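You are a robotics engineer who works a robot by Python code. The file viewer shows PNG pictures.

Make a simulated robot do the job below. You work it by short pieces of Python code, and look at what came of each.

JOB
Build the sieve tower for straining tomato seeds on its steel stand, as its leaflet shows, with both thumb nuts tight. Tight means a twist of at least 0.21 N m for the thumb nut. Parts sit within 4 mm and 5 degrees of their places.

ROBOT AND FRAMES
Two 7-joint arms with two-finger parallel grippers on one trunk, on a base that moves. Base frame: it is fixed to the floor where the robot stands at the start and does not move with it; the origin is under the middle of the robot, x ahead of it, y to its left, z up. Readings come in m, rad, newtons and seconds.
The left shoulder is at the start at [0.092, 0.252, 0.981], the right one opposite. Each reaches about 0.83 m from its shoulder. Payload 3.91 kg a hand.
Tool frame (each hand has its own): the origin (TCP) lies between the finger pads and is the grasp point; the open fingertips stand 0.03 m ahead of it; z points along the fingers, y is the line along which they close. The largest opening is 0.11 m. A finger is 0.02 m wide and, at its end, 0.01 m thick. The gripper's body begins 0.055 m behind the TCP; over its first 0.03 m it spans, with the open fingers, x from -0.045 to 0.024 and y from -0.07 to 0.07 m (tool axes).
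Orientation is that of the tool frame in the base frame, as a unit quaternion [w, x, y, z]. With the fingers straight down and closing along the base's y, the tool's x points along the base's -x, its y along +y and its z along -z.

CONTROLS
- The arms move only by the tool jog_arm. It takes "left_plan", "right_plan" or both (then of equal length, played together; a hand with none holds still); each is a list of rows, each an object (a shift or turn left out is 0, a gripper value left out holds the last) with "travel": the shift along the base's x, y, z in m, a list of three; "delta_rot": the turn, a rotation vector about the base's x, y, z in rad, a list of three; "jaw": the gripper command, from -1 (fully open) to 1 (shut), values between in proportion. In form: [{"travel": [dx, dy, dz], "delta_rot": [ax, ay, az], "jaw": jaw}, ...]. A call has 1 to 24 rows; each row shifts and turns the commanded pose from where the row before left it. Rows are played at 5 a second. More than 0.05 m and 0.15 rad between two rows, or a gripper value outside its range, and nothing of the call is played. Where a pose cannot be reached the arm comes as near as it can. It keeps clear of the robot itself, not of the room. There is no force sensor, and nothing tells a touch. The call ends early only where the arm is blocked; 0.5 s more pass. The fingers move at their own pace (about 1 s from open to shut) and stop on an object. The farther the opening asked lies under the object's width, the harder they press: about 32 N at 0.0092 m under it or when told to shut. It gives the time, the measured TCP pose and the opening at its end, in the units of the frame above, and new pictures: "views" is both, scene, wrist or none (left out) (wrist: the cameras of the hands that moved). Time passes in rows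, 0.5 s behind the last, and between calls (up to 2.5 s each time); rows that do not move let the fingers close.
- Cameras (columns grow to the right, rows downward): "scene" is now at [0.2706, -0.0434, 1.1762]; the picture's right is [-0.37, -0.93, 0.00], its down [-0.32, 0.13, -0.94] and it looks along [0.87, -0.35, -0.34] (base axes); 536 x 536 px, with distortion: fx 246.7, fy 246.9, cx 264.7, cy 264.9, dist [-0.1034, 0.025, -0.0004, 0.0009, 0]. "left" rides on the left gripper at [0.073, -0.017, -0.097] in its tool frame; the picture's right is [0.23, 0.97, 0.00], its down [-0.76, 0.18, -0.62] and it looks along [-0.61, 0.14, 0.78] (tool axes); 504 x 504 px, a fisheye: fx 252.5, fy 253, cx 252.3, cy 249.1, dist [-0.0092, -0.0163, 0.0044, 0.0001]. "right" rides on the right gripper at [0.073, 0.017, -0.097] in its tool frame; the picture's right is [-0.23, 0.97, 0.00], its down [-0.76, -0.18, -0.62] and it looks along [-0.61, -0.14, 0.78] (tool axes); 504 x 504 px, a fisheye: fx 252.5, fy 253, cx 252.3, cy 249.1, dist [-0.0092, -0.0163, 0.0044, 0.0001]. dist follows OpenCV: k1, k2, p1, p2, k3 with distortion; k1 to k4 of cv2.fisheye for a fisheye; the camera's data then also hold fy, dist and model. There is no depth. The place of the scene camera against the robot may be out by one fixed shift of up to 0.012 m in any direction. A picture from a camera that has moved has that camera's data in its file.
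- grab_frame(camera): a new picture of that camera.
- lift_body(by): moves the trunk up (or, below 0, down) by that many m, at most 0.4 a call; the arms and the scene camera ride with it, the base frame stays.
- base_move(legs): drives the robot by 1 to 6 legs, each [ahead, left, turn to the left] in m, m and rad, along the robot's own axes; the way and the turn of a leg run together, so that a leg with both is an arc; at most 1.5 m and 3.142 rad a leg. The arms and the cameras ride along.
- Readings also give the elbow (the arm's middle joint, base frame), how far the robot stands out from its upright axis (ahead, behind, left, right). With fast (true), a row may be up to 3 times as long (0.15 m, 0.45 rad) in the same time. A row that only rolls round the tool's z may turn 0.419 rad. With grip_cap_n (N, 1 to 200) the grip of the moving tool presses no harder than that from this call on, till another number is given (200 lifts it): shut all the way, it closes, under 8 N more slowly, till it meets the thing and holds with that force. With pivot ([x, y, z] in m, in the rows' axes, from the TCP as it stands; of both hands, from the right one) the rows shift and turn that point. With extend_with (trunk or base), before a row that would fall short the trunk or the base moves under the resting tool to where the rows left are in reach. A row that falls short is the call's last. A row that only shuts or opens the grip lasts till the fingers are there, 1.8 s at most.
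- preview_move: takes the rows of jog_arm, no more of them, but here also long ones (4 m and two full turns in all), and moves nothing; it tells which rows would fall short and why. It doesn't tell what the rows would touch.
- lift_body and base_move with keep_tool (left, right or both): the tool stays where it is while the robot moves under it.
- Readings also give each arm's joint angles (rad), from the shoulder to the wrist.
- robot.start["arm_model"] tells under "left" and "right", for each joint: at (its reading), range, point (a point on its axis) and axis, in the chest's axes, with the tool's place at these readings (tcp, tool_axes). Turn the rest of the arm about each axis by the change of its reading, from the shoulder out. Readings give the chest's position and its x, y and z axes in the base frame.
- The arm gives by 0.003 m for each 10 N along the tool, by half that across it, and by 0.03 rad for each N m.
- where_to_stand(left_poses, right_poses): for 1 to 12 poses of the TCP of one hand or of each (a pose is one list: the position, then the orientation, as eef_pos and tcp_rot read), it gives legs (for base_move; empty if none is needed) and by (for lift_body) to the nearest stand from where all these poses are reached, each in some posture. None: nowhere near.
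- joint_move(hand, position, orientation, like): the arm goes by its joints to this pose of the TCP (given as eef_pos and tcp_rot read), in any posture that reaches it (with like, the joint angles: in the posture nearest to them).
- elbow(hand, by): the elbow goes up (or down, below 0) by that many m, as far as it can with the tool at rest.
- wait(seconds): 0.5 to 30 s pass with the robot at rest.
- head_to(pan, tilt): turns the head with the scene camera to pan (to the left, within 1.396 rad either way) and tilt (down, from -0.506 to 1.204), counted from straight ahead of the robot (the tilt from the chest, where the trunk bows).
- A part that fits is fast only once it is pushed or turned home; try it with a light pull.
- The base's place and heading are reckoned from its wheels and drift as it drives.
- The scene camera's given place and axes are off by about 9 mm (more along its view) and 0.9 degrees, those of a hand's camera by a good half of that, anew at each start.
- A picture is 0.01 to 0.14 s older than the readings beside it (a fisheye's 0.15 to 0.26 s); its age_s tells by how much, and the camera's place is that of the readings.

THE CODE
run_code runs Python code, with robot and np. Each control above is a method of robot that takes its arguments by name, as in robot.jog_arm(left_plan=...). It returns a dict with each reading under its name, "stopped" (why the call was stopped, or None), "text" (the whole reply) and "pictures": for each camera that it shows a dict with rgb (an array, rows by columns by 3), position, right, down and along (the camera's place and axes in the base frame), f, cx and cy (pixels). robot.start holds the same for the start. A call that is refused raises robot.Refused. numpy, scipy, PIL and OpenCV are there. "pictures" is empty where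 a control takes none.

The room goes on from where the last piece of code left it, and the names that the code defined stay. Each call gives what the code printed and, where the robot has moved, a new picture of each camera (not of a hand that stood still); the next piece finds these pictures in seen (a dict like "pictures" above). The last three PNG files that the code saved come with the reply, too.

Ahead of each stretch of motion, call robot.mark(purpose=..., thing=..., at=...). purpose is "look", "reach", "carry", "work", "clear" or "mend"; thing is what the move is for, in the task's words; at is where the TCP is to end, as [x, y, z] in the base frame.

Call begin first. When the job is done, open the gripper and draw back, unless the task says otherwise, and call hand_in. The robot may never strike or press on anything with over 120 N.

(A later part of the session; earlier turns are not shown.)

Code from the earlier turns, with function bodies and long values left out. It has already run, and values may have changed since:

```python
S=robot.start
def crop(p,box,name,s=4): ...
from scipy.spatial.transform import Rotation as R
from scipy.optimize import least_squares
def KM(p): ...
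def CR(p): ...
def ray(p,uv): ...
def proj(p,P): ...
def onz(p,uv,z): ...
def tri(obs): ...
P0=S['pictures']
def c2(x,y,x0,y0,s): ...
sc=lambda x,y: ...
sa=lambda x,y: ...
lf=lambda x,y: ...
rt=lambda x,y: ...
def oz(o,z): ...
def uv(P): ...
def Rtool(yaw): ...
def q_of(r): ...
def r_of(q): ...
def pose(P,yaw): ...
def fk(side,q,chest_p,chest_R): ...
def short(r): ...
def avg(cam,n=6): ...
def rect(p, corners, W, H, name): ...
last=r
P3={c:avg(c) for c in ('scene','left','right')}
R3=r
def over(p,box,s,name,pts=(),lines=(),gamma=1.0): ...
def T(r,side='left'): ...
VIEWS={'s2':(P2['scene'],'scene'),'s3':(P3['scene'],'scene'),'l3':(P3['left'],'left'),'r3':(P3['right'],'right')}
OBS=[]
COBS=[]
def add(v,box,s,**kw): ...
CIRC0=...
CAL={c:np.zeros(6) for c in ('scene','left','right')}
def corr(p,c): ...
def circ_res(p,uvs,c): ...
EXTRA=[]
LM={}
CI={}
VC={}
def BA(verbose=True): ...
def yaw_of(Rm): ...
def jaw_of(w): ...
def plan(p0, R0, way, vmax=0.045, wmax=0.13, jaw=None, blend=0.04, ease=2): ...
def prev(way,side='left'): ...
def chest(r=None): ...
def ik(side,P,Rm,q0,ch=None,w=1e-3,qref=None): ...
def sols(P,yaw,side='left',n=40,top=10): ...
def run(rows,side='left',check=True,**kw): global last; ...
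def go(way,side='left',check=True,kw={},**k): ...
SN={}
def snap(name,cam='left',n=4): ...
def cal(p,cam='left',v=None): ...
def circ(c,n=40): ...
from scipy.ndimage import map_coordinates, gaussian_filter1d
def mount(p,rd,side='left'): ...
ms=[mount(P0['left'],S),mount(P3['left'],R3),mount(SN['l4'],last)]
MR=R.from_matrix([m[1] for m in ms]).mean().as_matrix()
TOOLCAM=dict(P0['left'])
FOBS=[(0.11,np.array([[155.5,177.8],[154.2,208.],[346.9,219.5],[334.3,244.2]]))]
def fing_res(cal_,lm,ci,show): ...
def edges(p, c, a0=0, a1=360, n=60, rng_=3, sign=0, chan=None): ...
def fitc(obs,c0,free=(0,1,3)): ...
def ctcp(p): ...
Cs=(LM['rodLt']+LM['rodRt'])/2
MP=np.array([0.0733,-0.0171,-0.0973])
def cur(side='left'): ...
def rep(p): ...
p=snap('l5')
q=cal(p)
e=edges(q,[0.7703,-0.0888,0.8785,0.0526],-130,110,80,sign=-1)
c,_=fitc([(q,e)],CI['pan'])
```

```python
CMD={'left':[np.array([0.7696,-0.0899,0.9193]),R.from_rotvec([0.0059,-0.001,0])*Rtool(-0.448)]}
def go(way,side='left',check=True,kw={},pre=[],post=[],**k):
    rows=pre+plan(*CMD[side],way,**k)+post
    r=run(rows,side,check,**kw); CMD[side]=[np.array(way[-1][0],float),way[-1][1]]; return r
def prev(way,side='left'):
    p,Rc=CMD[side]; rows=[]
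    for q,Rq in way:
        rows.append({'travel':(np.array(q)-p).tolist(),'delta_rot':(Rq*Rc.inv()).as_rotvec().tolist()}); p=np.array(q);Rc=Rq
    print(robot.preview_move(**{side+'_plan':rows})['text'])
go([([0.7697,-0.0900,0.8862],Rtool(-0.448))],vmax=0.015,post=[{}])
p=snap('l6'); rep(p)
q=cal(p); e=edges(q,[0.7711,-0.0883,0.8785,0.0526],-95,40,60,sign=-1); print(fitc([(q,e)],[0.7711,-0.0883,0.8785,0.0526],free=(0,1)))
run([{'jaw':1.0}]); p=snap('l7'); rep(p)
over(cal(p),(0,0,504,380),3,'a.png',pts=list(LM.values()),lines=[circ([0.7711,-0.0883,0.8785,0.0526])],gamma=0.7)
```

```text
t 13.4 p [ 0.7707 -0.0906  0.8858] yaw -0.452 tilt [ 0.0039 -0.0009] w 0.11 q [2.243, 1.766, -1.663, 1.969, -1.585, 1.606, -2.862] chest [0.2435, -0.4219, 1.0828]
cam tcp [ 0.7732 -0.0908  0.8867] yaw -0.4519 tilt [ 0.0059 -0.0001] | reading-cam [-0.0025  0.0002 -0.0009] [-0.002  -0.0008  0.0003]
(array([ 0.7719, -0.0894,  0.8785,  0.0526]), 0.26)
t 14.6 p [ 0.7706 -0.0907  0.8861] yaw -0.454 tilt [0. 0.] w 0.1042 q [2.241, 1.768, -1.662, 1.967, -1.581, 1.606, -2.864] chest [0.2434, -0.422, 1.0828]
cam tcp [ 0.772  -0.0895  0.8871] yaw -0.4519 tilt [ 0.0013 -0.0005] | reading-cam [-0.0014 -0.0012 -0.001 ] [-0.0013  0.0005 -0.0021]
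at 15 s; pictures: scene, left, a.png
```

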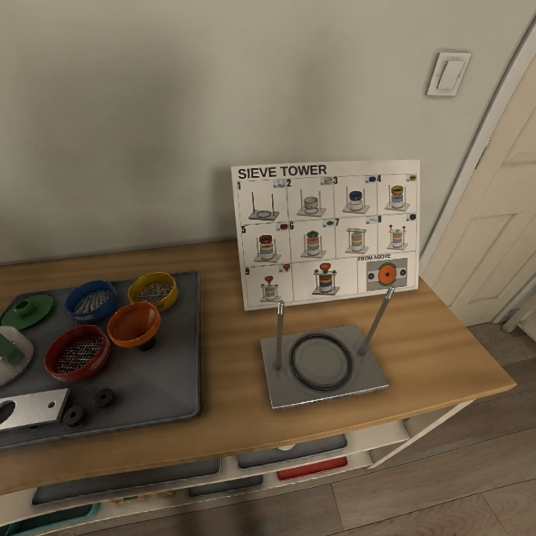

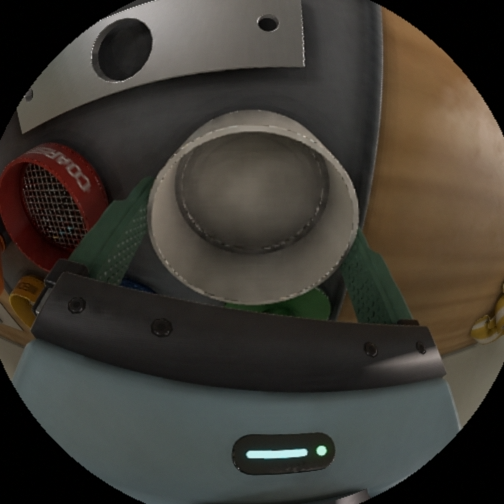

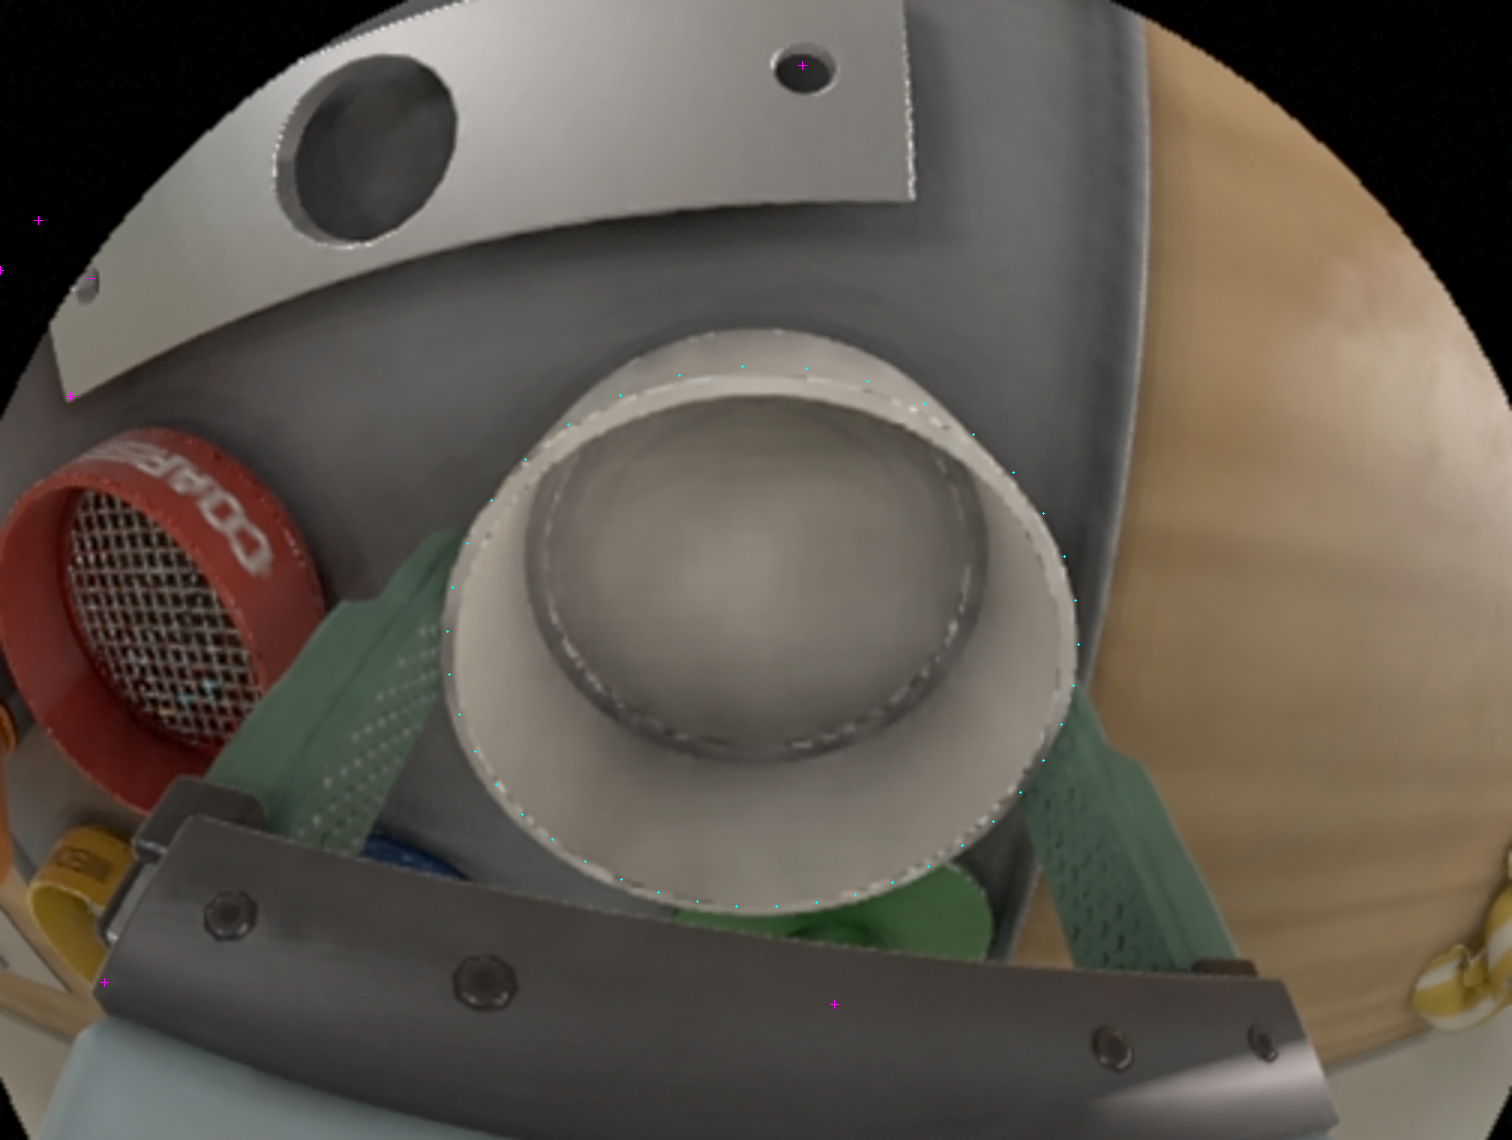

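```python
def tcam(p):
    q=corr(TOOLCAM,CAL['left']); q['rgb']=p['rgb']; return q
def intool(p,c0,a0,a1,n=70,**k):
    # circle in the tool frame
    q=tcam(p); c=np.array(c0,float)
    for i in range(2):
        e=edges(q,c,a0,a1,n,**k); c,rms=fitc([(q,e)],c,free=(0,1,2))
    return c,rms
print(intool(SN['l7'],[0,0,0.008,0.0525],110,250,sign=-1))
YS=-1.272
robot.mark(purpose='carry',thing='white pan',at=[*Cs[:2],0.894])
go([([0.77,-0.09,0.99],Rtool(-0.48)),([0.63,-0.48,1.10],Rtool(-1.05)),([*Cs[:2],1.10],Rtool(YS)),([*Cs[:2],1.0],Rtool(YS))],blend=0.05)
p=snap('l8'); rep(p); s=snap('s8','scene')
print(intool(SN['l8'],[0,0,0.008,0.0525],110,250,sign=-1))
over(cal(p),(0,0,504,380),3,'a.png',pts=list(LM.values()),lines=[circ([*Cs[:2],0.836,0.055])],gamma=0.7)
over(cal(s,'scene'),(200,120,460,420),4,'b.png',pts=list(LM.values()),gamma=0.7)
```

```text
(array([ 0.0002, -0.0002,  0.0072,  0.0525]), 0.12)
t 19.3 p [ 0.5818 -0.6613  1.0001] yaw -1.274 tilt [ 0.0016 -0.0012] w 0.0001 q [2.374, 0.117, -1.529, 1.527, -1.323, 1.651, -2.463] chest [0.2432, -0.4221, 1.0845]
cam tcp [ 0.5826 -0.6622  0.9995] yaw -1.2750 tilt [ 0.0026 -0.0003] | reading-cam [-0.0008  0.0009  0.0006] [-0.001  -0.0009  0.0008]
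(array([0.0009, 0.0003, 0.0059, 0.0525]), 1.53)
at 19 s; pictures: scene, left, a.png, b.png
```

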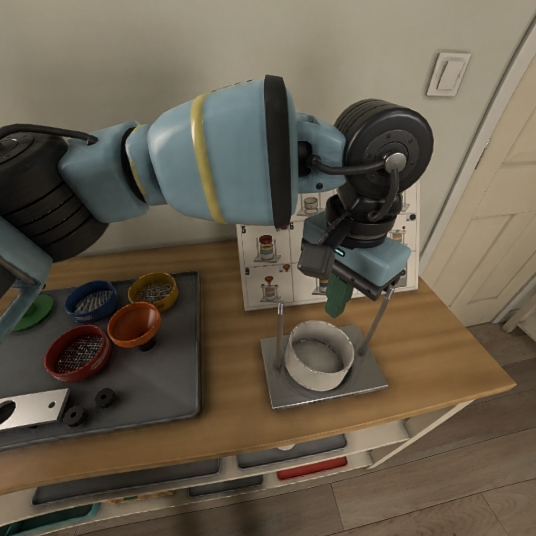

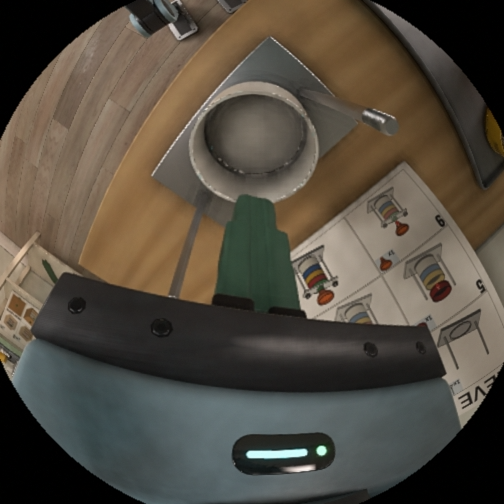

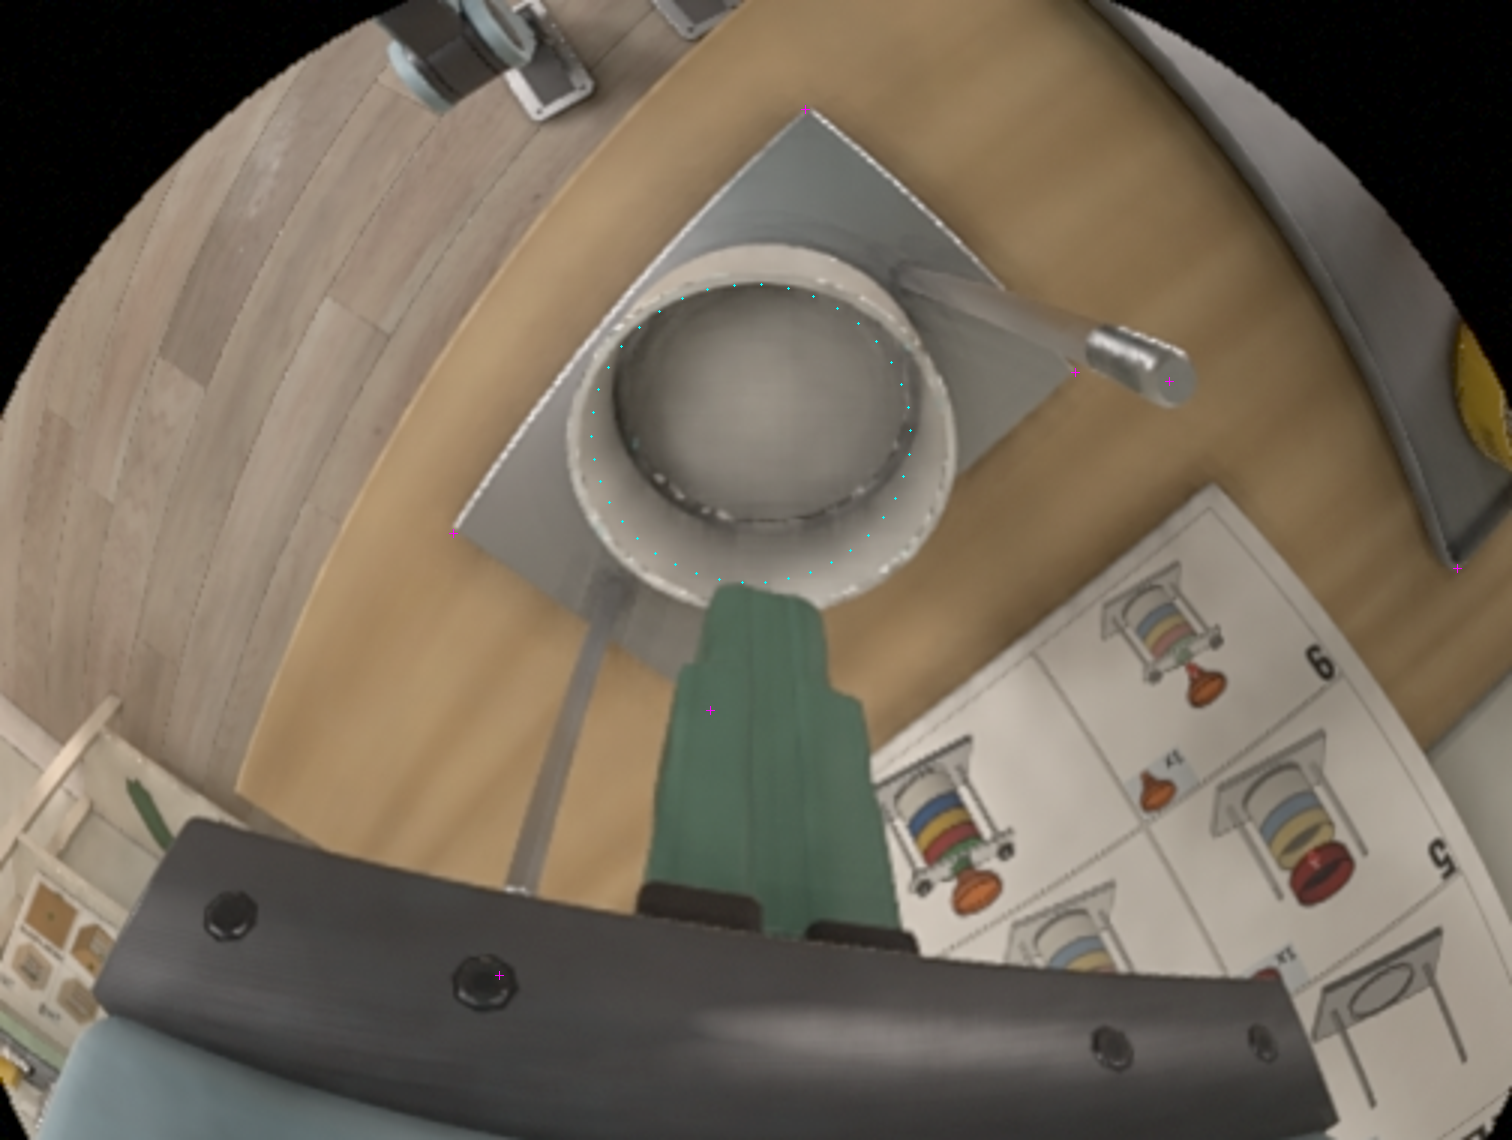

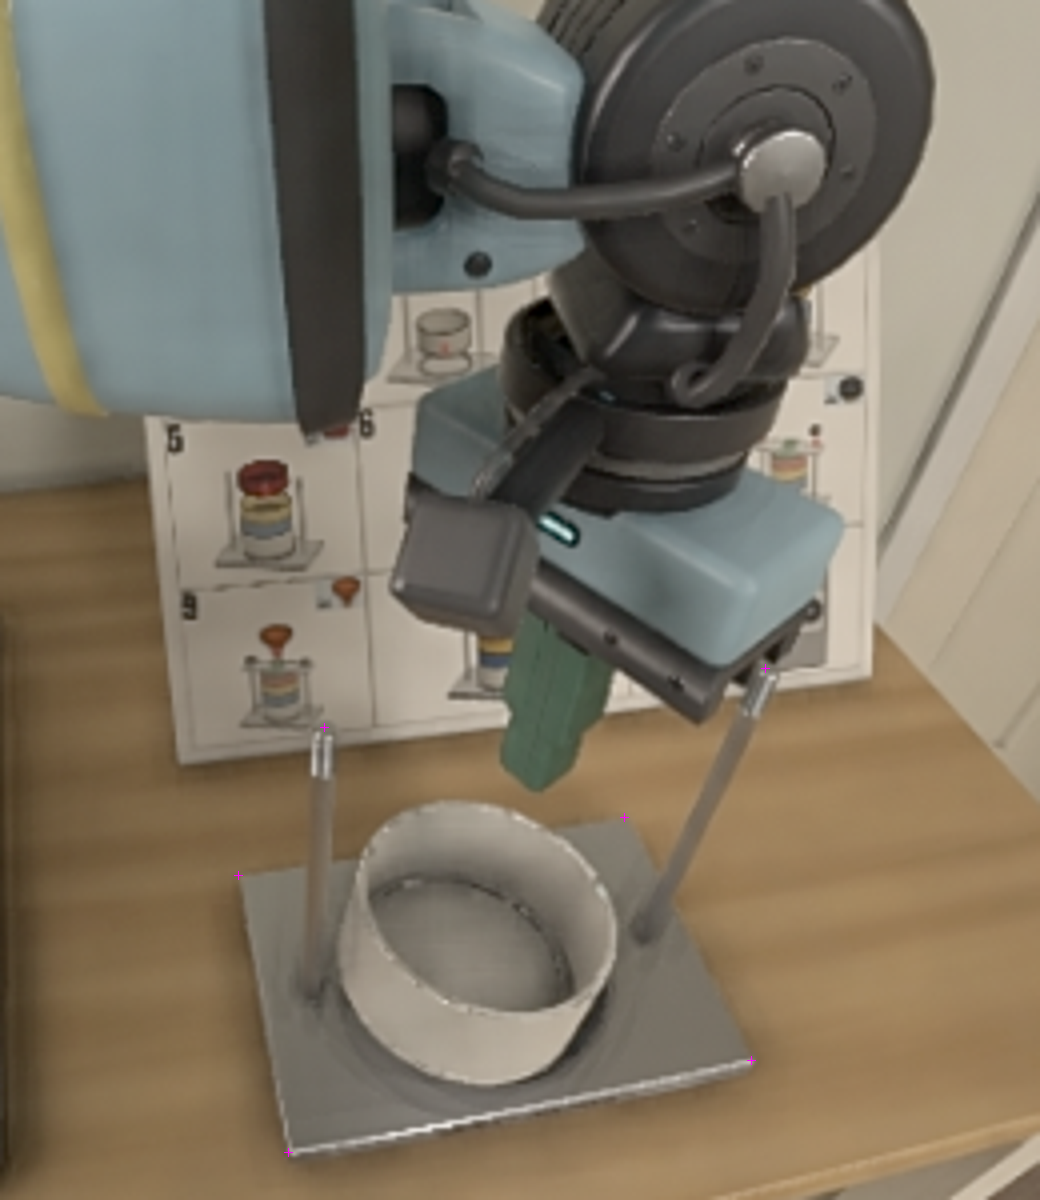

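```python
print(last['text'])
rr=snap('r8','right')
over(SN['s8'],(255,295,395,415),10,'a.png',gamma=0.7)
over(SN['l8'],(140,20,410,240),5.5,'b.png',gamma=0.7)
over(rr,(355,125,495,245),10,'c.png',gamma=0.7)
```

```text
t: 19.3
left_eef_pos: [0.5818, -0.6613, 1.0001]
left_tcp_rot: [0.0, 0.595, 0.804, 0.001]
left_grip_width: 0.0001
left_joint angles: [2.374, 0.117, -1.529, 1.527, -1.323, 1.651, -2.463]
left_elbow: [0.6677, -0.3637, 1.1561]
right_eef_pos: [0.2516, -0.8709, 1.2285]
right_tcp_rot: [0.0, 0.261, 0.965, 0.001]
right_grip_width: 0.11
right_joint angles: [0.843, 2.236, 0.401, 1.873, 2.47, -1.937, 0.52]
right_elbow: [-0.0274, -0.8483, 1.2856]
left joints allow a turn about the tool's z of: [0.524, -5.76]
trunk travel left (down, up): [-0.337, 0.178]
robot x, y, heading: [0.1967, -0.3947, -0.523]
stands out: [0.527, 0.309, 0.322, 0.587]
chest position: [0.2432, -0.4221, 1.0845]
chest axes: [[0.7366, -0.4288, -0.523], [0.5031, 0.8642, 0.0], [0.452, -0.2632, 0.8523]]
head pan, tilt: [0.171, 0.705]
at 19 s; pictures: a.png, b.png, c.png
```

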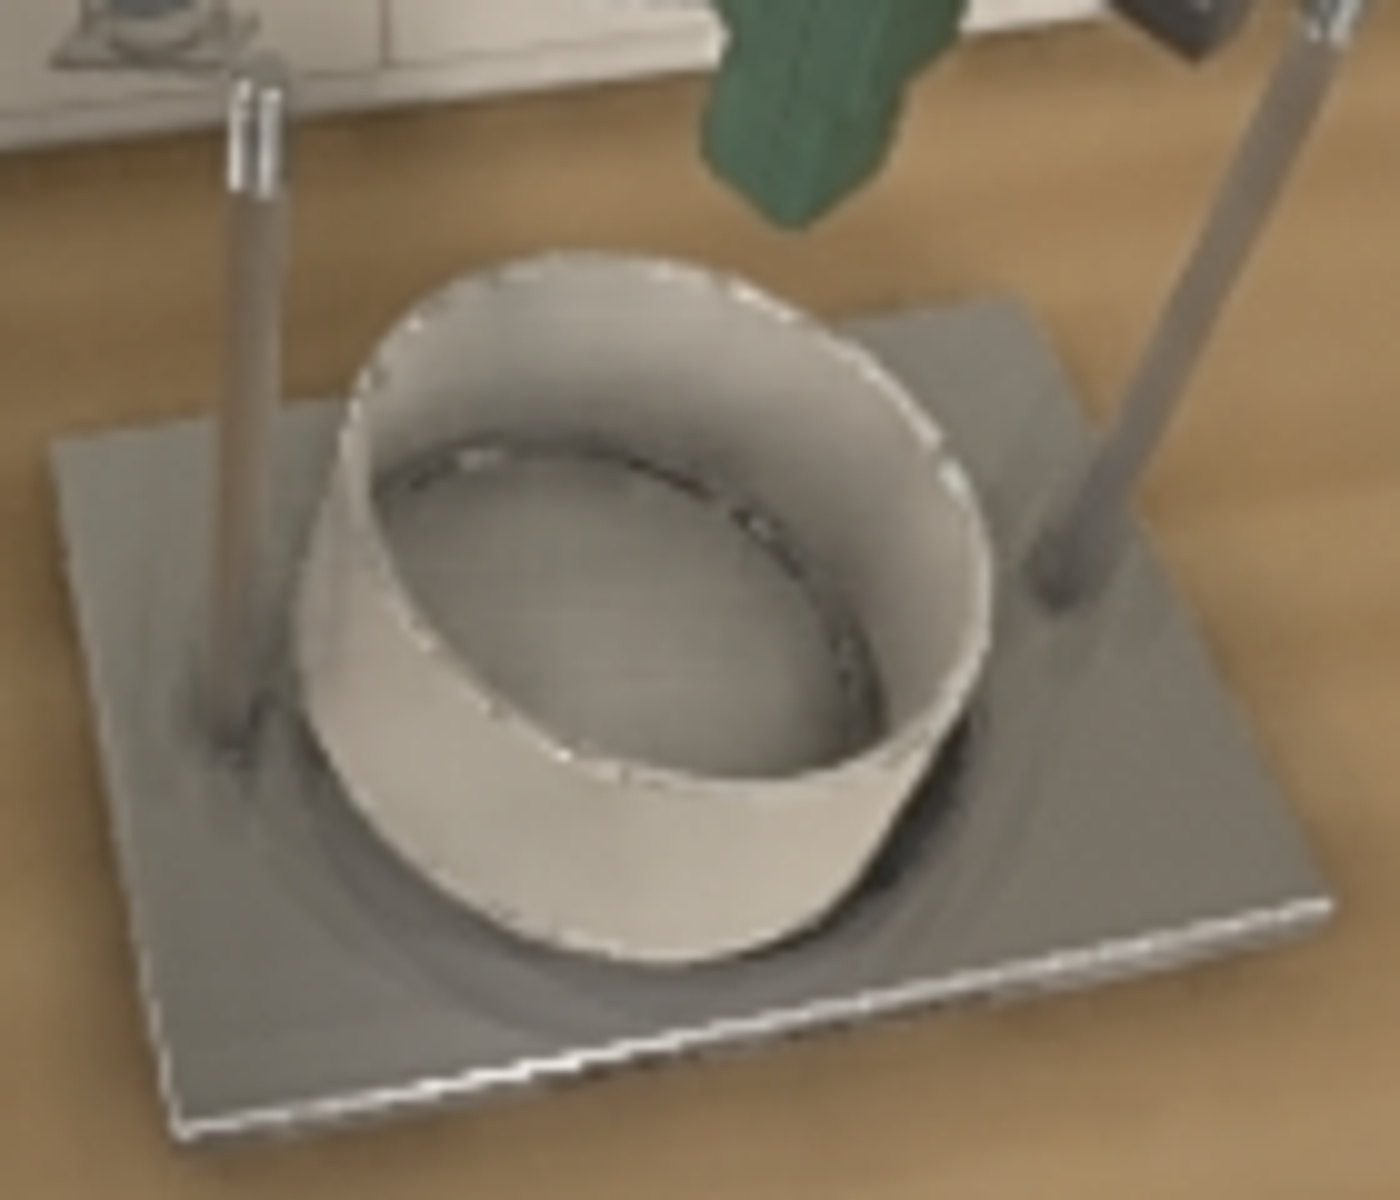

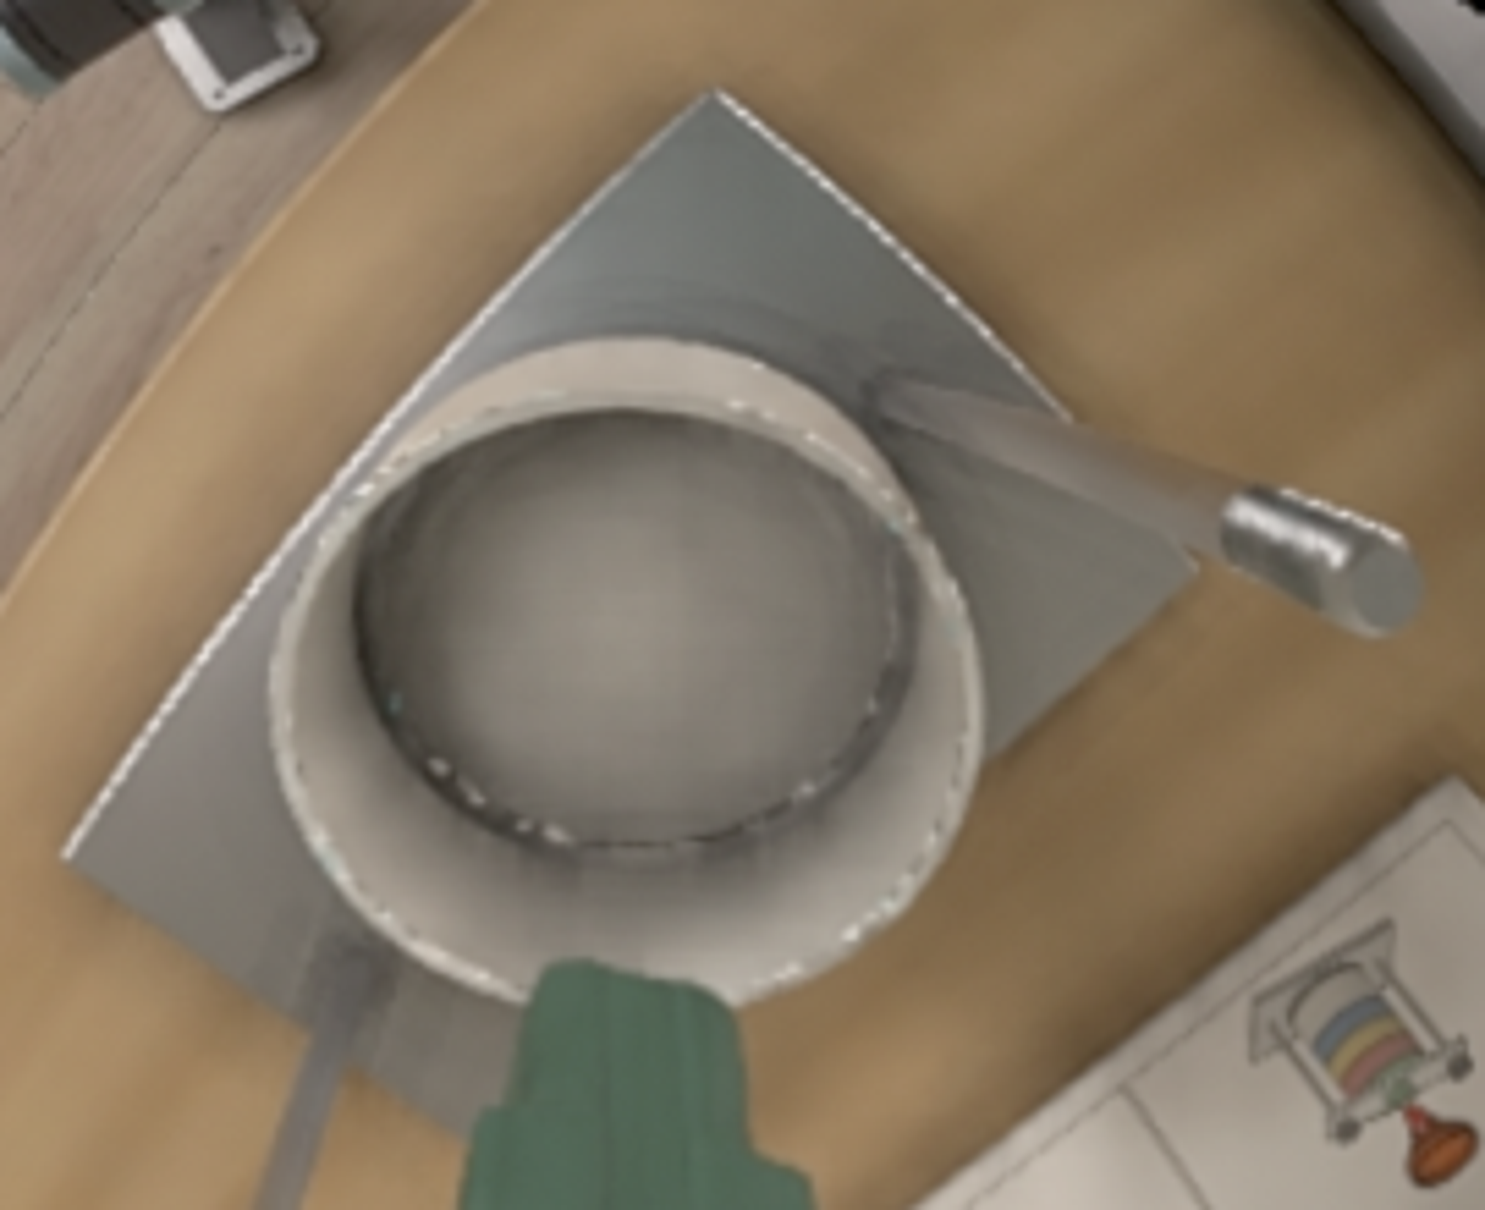

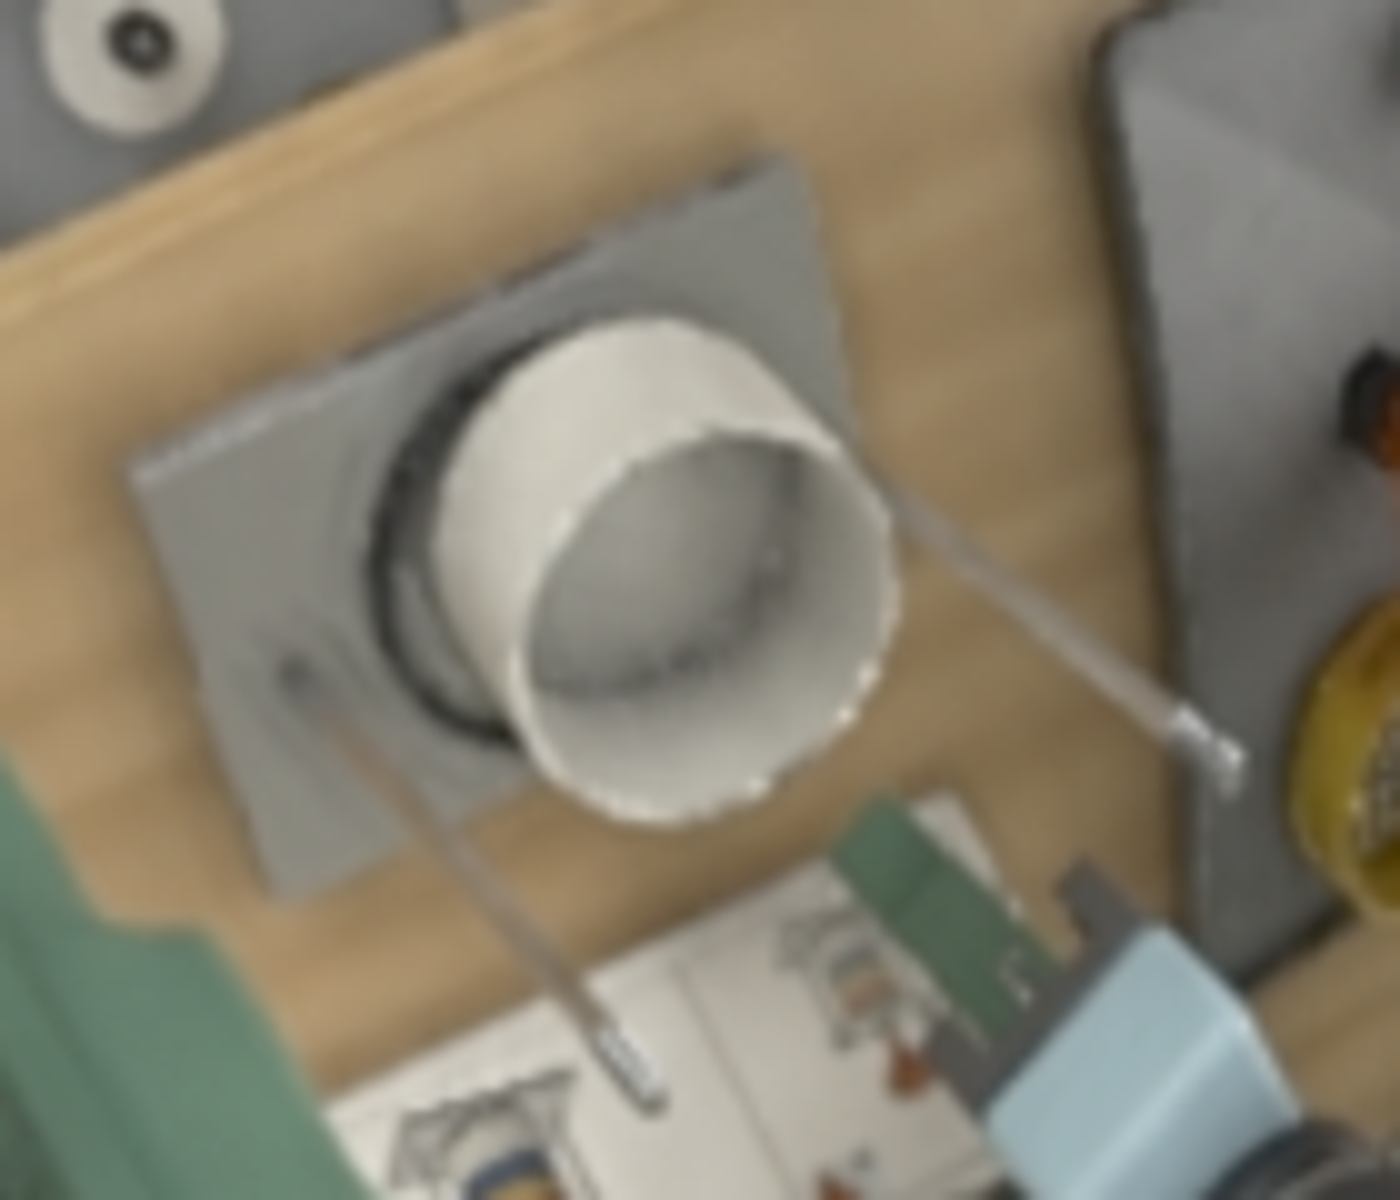

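```python
VIEWS['l8']=(SN['l8'],'left'); VIEWS['s8']=(SN['s8'],'scene'); VIEWS['r8']=(SN['r8'],'right'); VIEWS['l5']=(SN['l5'],'left'); VIEWS['l7']=(SN['l7'],'left')
add('l8',(140,20),5.5,stFL=(716,87),stFR=(61,857),stBL=(1198,567),rodLt=(1383,585))
add('l8',(0,0),3,trBR=(1456,568))
add('s8',(255,295),10,stFL=(176,1134),stFR=(1334,903),stBL=(50,443),stBR=(1005,292),rodLt=(258,72))
add('s8',(200,120),4,rodRt=(769,675))
add('r8',(355,125),10,stFL=(790,155),stFR=(130,476),stBR=(276,905),rodLt=(1228,775),rodRt=(654,1102))
add('l5',(0,0),3,barL=(787,105),barR=(169,266),barBR=(145,370))
add('l7',(0,0),3,barL=(804,69),barBR=(68,404))
add('l5',(0,0),3,barBL=(877,210)); add('l7',(0,0),3,barBL=(915,200)); add('l4',(180,10),5,barBL=(607,332),barFL=(626,83)); add('l3',(320,85),8,barBL=(1208,432),barFL=(1224,290))
COBS[:]=[o for o in COBS if not(o[1]=='pan' and o[0]=='l4')]
for v in('l4','l5'):
    COBS.append((v,'pan',edges(cal(SN[v]),[0.7708,-0.0885,0.8785,0.0526],-130,110,60,sign=-1)))
src=open('/dev/null').read()
import inspect
def BA(verbose=True,only=None):
    cams=list(CAL); vs=list(VIEWS)
    cnt={}
    for v,k,_ in OBS: cnt.setdefault(k,set()).add(v)
    ks=[k for k in cnt if len(cnt[k])>1]; cs=sorted({k for _,k,_ in COBS})
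    for k in ks:
        if k not in LM: LM[k]=tri([(cal(VIEWS[v][0],VIEWS[v][1]),u) for v,kk,u in OBS if kk==k])[0]
    x0=np.concatenate([CAL[c] for c in cams]+[VC.get(v,np.zeros(6)) for v in vs]+[LM[k] for k in ks]+[CI.get(k,CIRC0[k]) for k in cs])
    def unp(x):
        i=0;ca={};vc={};lm={};ci={}
        for c in cams: ca[c]=x[i:i+6];i+=6
        for v in vs: vc[v]=x[i:i+6];i+=6
        for k in ks: lm[k]=x[i:i+3];i+=3
        for k in cs: ci[k]=x[i:i+4];i+=4
        return ca,vc,lm,ci
    byv={v:[(k,u) for vv,k,u in OBS if vv==v and k in ks] for v in vs}
    def f(x,show=False):
        ca,vc,lm,ci=unp(x); res=[]
        for c in cams: res.append(ca[c]/(np.array([.007,.007,.009,.012,.012,.012]) if c=='scene' else np.array([.003,.003,.005,.006,.006,.006])))
        for v in vs:
            res.append(vc[v]/np.array([.0008]*3+[.0012]*3))
            p=corr(VIEWS[v][0],ca[VIEWS[v][1]]+vc[v])
            if byv[v]:
                e=proj(p,[lm[k] for k,_ in byv[v]])-np.array([u for _,u in byv[v]]); res.append(e.ravel()/0.35)
                if show: print(v,{k:tuple(ee.round(1).tolist()) for (k,_),ee in zip(byv[v],e) if np.abs(ee).max()>0.7},'rms %.2f'%e.std(),vc[v])
            for vv,k,uvs in COBS:
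                if vv==v:
                    e=circ_res(p,uvs,ci[k]); res.append(e/(1.0 if len(e)<15 else 0.3)*min(1,np.sqrt(10/len(e))))
        for g in EXTRA: res.append(np.atleast_1d(g(ca,lm,ci,show)))
        return np.concatenate(res)
    s=least_squares(f,x0,loss='soft_l1',f_scale=2,x_scale=1e-3,max_nfev=15)
    ca,vc,lm,ci=unp(s.x); CAL.update(ca);VC.update(vc);LM.update(lm);CI.update(ci)
    sd=unp(np.sqrt(np.diag(np.linalg.pinv(s.jac.T@s.jac))))
    if verbose:
        f(s.x,True)
        for c in cams: print(c,ca[c],sd[0][c])
        for k in ks: print(k,lm[k],sd[2][k])
        for k in cs: print(k,ci[k],sd[3][k])
BA()
def V_(v): return cal(VIEWS[v][0],VIEWS[v][1],v)
def circ3(c,n=40):
    a=np.linspace(0,2*np.pi,n,endpoint=False); return np.array(c[:3])+R.from_rotvec([c[4],c[5],0]).apply(np.c_[c[3]*np.cos(a),c[3]*np.sin(a),np.zeros(n)])
def tilted(p,c):
    # camera as seen from the frame in which circle c is level
    Ri=R.from_rotvec([c[4],c[5],0]).inv(); q=dict(p); q['position']=Ri.apply(p['position']-np.array(c[:3]))+np.array(c[:3]); q['right'],q['down'],q['along']=(Ri.as_matrix()@CR(p)).T; return q
def fit3(obs,c0,free=(0,1,2,4,5)):
    c0=np.array(c0,float); free=list(free)
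    def f(x):
        c=c0.copy(); c[free]=x; return np.concatenate([circ_res(tilted(p,c),u,c[:4]) for p,u in obs])
    s=least_squares(f,c0[free],loss='soft_l1',f_scale=0.4,x_scale=1e-3); c=c0.copy(); c[free]=s.x
    return c,round(float(np.sqrt((s.fun**2).mean())),2)
pk=lambda pts,x0,y0,s:np.array([c2(x,y,x0,y0,s) for x,y in pts])
o=[(V_('l8'),pk([(270,700),(310,560),(420,447),(600,390),(800,425),(935,545),(985,710),(930,880),(800,980),(450,985),(320,880)],140,20,5.5)),
   (V_('s8'),pk([(340,440),(410,310),(590,250),(760,295),(930,420),(995,580),(760,795),(570,762),(420,650)],255,295,10)),
   (V_('r8'),pk([(505,660),(560,520),(720,420),(870,490),(900,600),(830,745),(670,828),(550,780)],355,125,10))]
print(fit3(o,[0.585,-0.65,0.893,0.0526,0,0]))
Cs=(LM['rodLt']+LM['rodRt'])/2; print(Cs)
```

```text
s2 {} rms 0.19 [ 0.0007  0.0006 -0.0009 -0.0005  0.0003 -0.0008]
s3 {} rms 0.26 [-0.0003 -0.0002  0.0005  0.0005 -0.0003  0.0007]
l3 {} rms 0.24 [-0.0003  0.0006  0.0001 -0.0001 -0.0007  0.0008]
r3 {} rms 0.28 [ 0.     -0.0003  0.      0.0001 -0.0002 -0.0003]
l4 {} rms 0.08 [ 0.      0.0001 -0.0001  0.0002  0.0002 -0.0007]
l8 {} rms 0.28 [-0.0001  0.0008  0.0002 -0.0007  0.0009 -0.0011]
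s8 {'rodRt': (-0.4, -1.1)} rms 0.45 [-0.0003 -0.0005  0.0003  0.     -0.0001  0.0001]
r8 {} rms 0.22 [ 0.0002 -0.     -0.0001 -0.0001  0.0003  0.0003]
l5 {} rms 0.07 [-0.0003  0.0001 -0.0004 -0.     -0.0002  0.0003]
l7 {} rms 0.11 [ 0.0002 -0.0009  0.0003  0.0001 -0.      0.0006]
fing 0.11 [[0.0, 0.2], [0.0, -0.0], [0.1, -0.2], [-0.1, -0.1]]
scene [ 0.0004 -0.0043 -0.0071  0.0057 -0.01    0.0018] [0.0011 0.0014 0.0015 0.0024 0.0021 0.0016]
left [-0.0009 -0.0002  0.0073 -0.0039  0.0103 -0.006 ] [0.0003 0.0006 0.0016 0.0019 0.0016 0.0013]
right [ 0.0031 -0.0065 -0.005  -0.0007  0.0042  0.0001] [0.0019 0.0019 0.0024 0.0028 0.0033 0.0025]
stFL [ 0.5365 -0.5522  0.8298] [0.0008 0.0008 0.0021]
stFR [ 0.4982 -0.7482  0.8301] [0.0009 0.0011 0.0021]
stBL [ 0.6635 -0.5763  0.8299] [0.0011 0.0008 0.0021]
stBR [ 0.6262 -0.7722  0.8298] [0.0011 0.0011 0.0022]
rodLt [ 0.5964 -0.5857  1.0053] [0.0009 0.0007 0.0018]
rodRt [ 0.5661 -0.7392  1.0052] [0.0009 0.001  0.0018]
nutA [ 0.6374 -0.2961  0.8404] [0.0009 0.0007 0.0018]
nutB [ 0.6213 -0.2514  0.8404] [0.0009 0.0007 0.0018]
barR [ 0.648  -0.2146  0.8421] [0.0009 0.0006 0.0017]
lidT [ 0.9026 -0.0932  0.8554] [0.0015 0.0007 0.0021]
barFR [ 0.6209 -0.2284  0.8418] [0.0009 0.0007 0.0017]
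barBR [ 0.6707 -0.2354  0.8422] [0.0009 0.0006 0.0017]
trBR [ 0.9037 -0.4909  0.8339] [0.0027 0.001  0.0029]
barL [ 0.6721 -0.06    0.8421] [0.0009 0.0005 0.0018]
barBL [ 0.6995 -0.0469  0.8442] [0.0009 0.0006 0.0025]
barFL [ 0.6502 -0.0386  0.8423] [0.001  0.0007 0.0024]
blue [ 0.872  -0.248   0.8586  0.0519] [0.0015 0.001  0.0018 0.0004]
fing [ 0.0095  0.0005  0.0295 -0.    ] [0.0002 0.0006 0.0008 0.001 ]
fun [ 0.7343 -0.3622  0.8964  0.0437] [0.0011 0.0009 0.0018 0.0004]
pan [ 0.7711 -0.0886  0.8789  0.0525] [0.001  0.0005 0.0018 0.0003]
red [ 0.7366 -0.2443  0.8585  0.0521] [0.001  0.0008 0.0018 0.0003]
yel [ 0.8525 -0.3858  0.8585  0.052 ] [0.0014 0.0011 0.0018 0.0004]
(array([ 0.5788, -0.6532,  0.8944,  0.0526,  0.1161,  0.0417]), 0.55)
[ 0.5813 -0.6624  1.0052]
at 19 s; pictures: none, as the robot has not moved
```

```python
Rp=R.from_rotvec([0.1161,0.0417,0]); ax=Rp.apply([0,0,1]); rim=np.array([0.5788,-0.6532,0.8944])
OFF=np.array([0.0012,0.0005,0.0003])   # actual minus commanded
robot.mark(purpose='mend',thing='white pan that slipped onto the ring',at=(rim+0.005*ax).tolist())
go([(rim+0.042*ax-OFF,Rp*Rtool(YS))],vmax=0.015,wmax=0.05,jaw=-1.0,post=[{}])
p=snap('l9'); rep(p); s=snap('s9','scene')
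print(intool(p,[0,0,0.042,0.0525],70,290,sign=-1))
c,_=intool(p,[0,0,0.042,0.0525],70,290,sign=-1)
over(tcam(p),(0,0,504,380),3,'a.png',lines=[circ(c)],gamma=0.7)
over(cal(s,'scene'),(200,120,460,420),4,'b.png',gamma=0.7)
```

```text
t 21.0 p [ 0.58   -0.6574  0.9359] yaw -1.272 tilt [0.1086 0.0392] w 0.1091 q [2.293, 0.082, -1.621, 1.497, -1.321, 1.635, -2.478] chest [0.2448, -0.4226, 1.0819]
cam tcp [ 0.5804 -0.6571  0.9351] yaw -1.2731 tilt [0.1119 0.0392] | reading-cam [-0.0004 -0.0003  0.0008] [-0.0033 -0.0001  0.0013]
(array([ 0.0016, -0.0004,  0.0434,  0.0525]), 0.39)
at 21 s; pictures: scene, left, a.png, b.png
```

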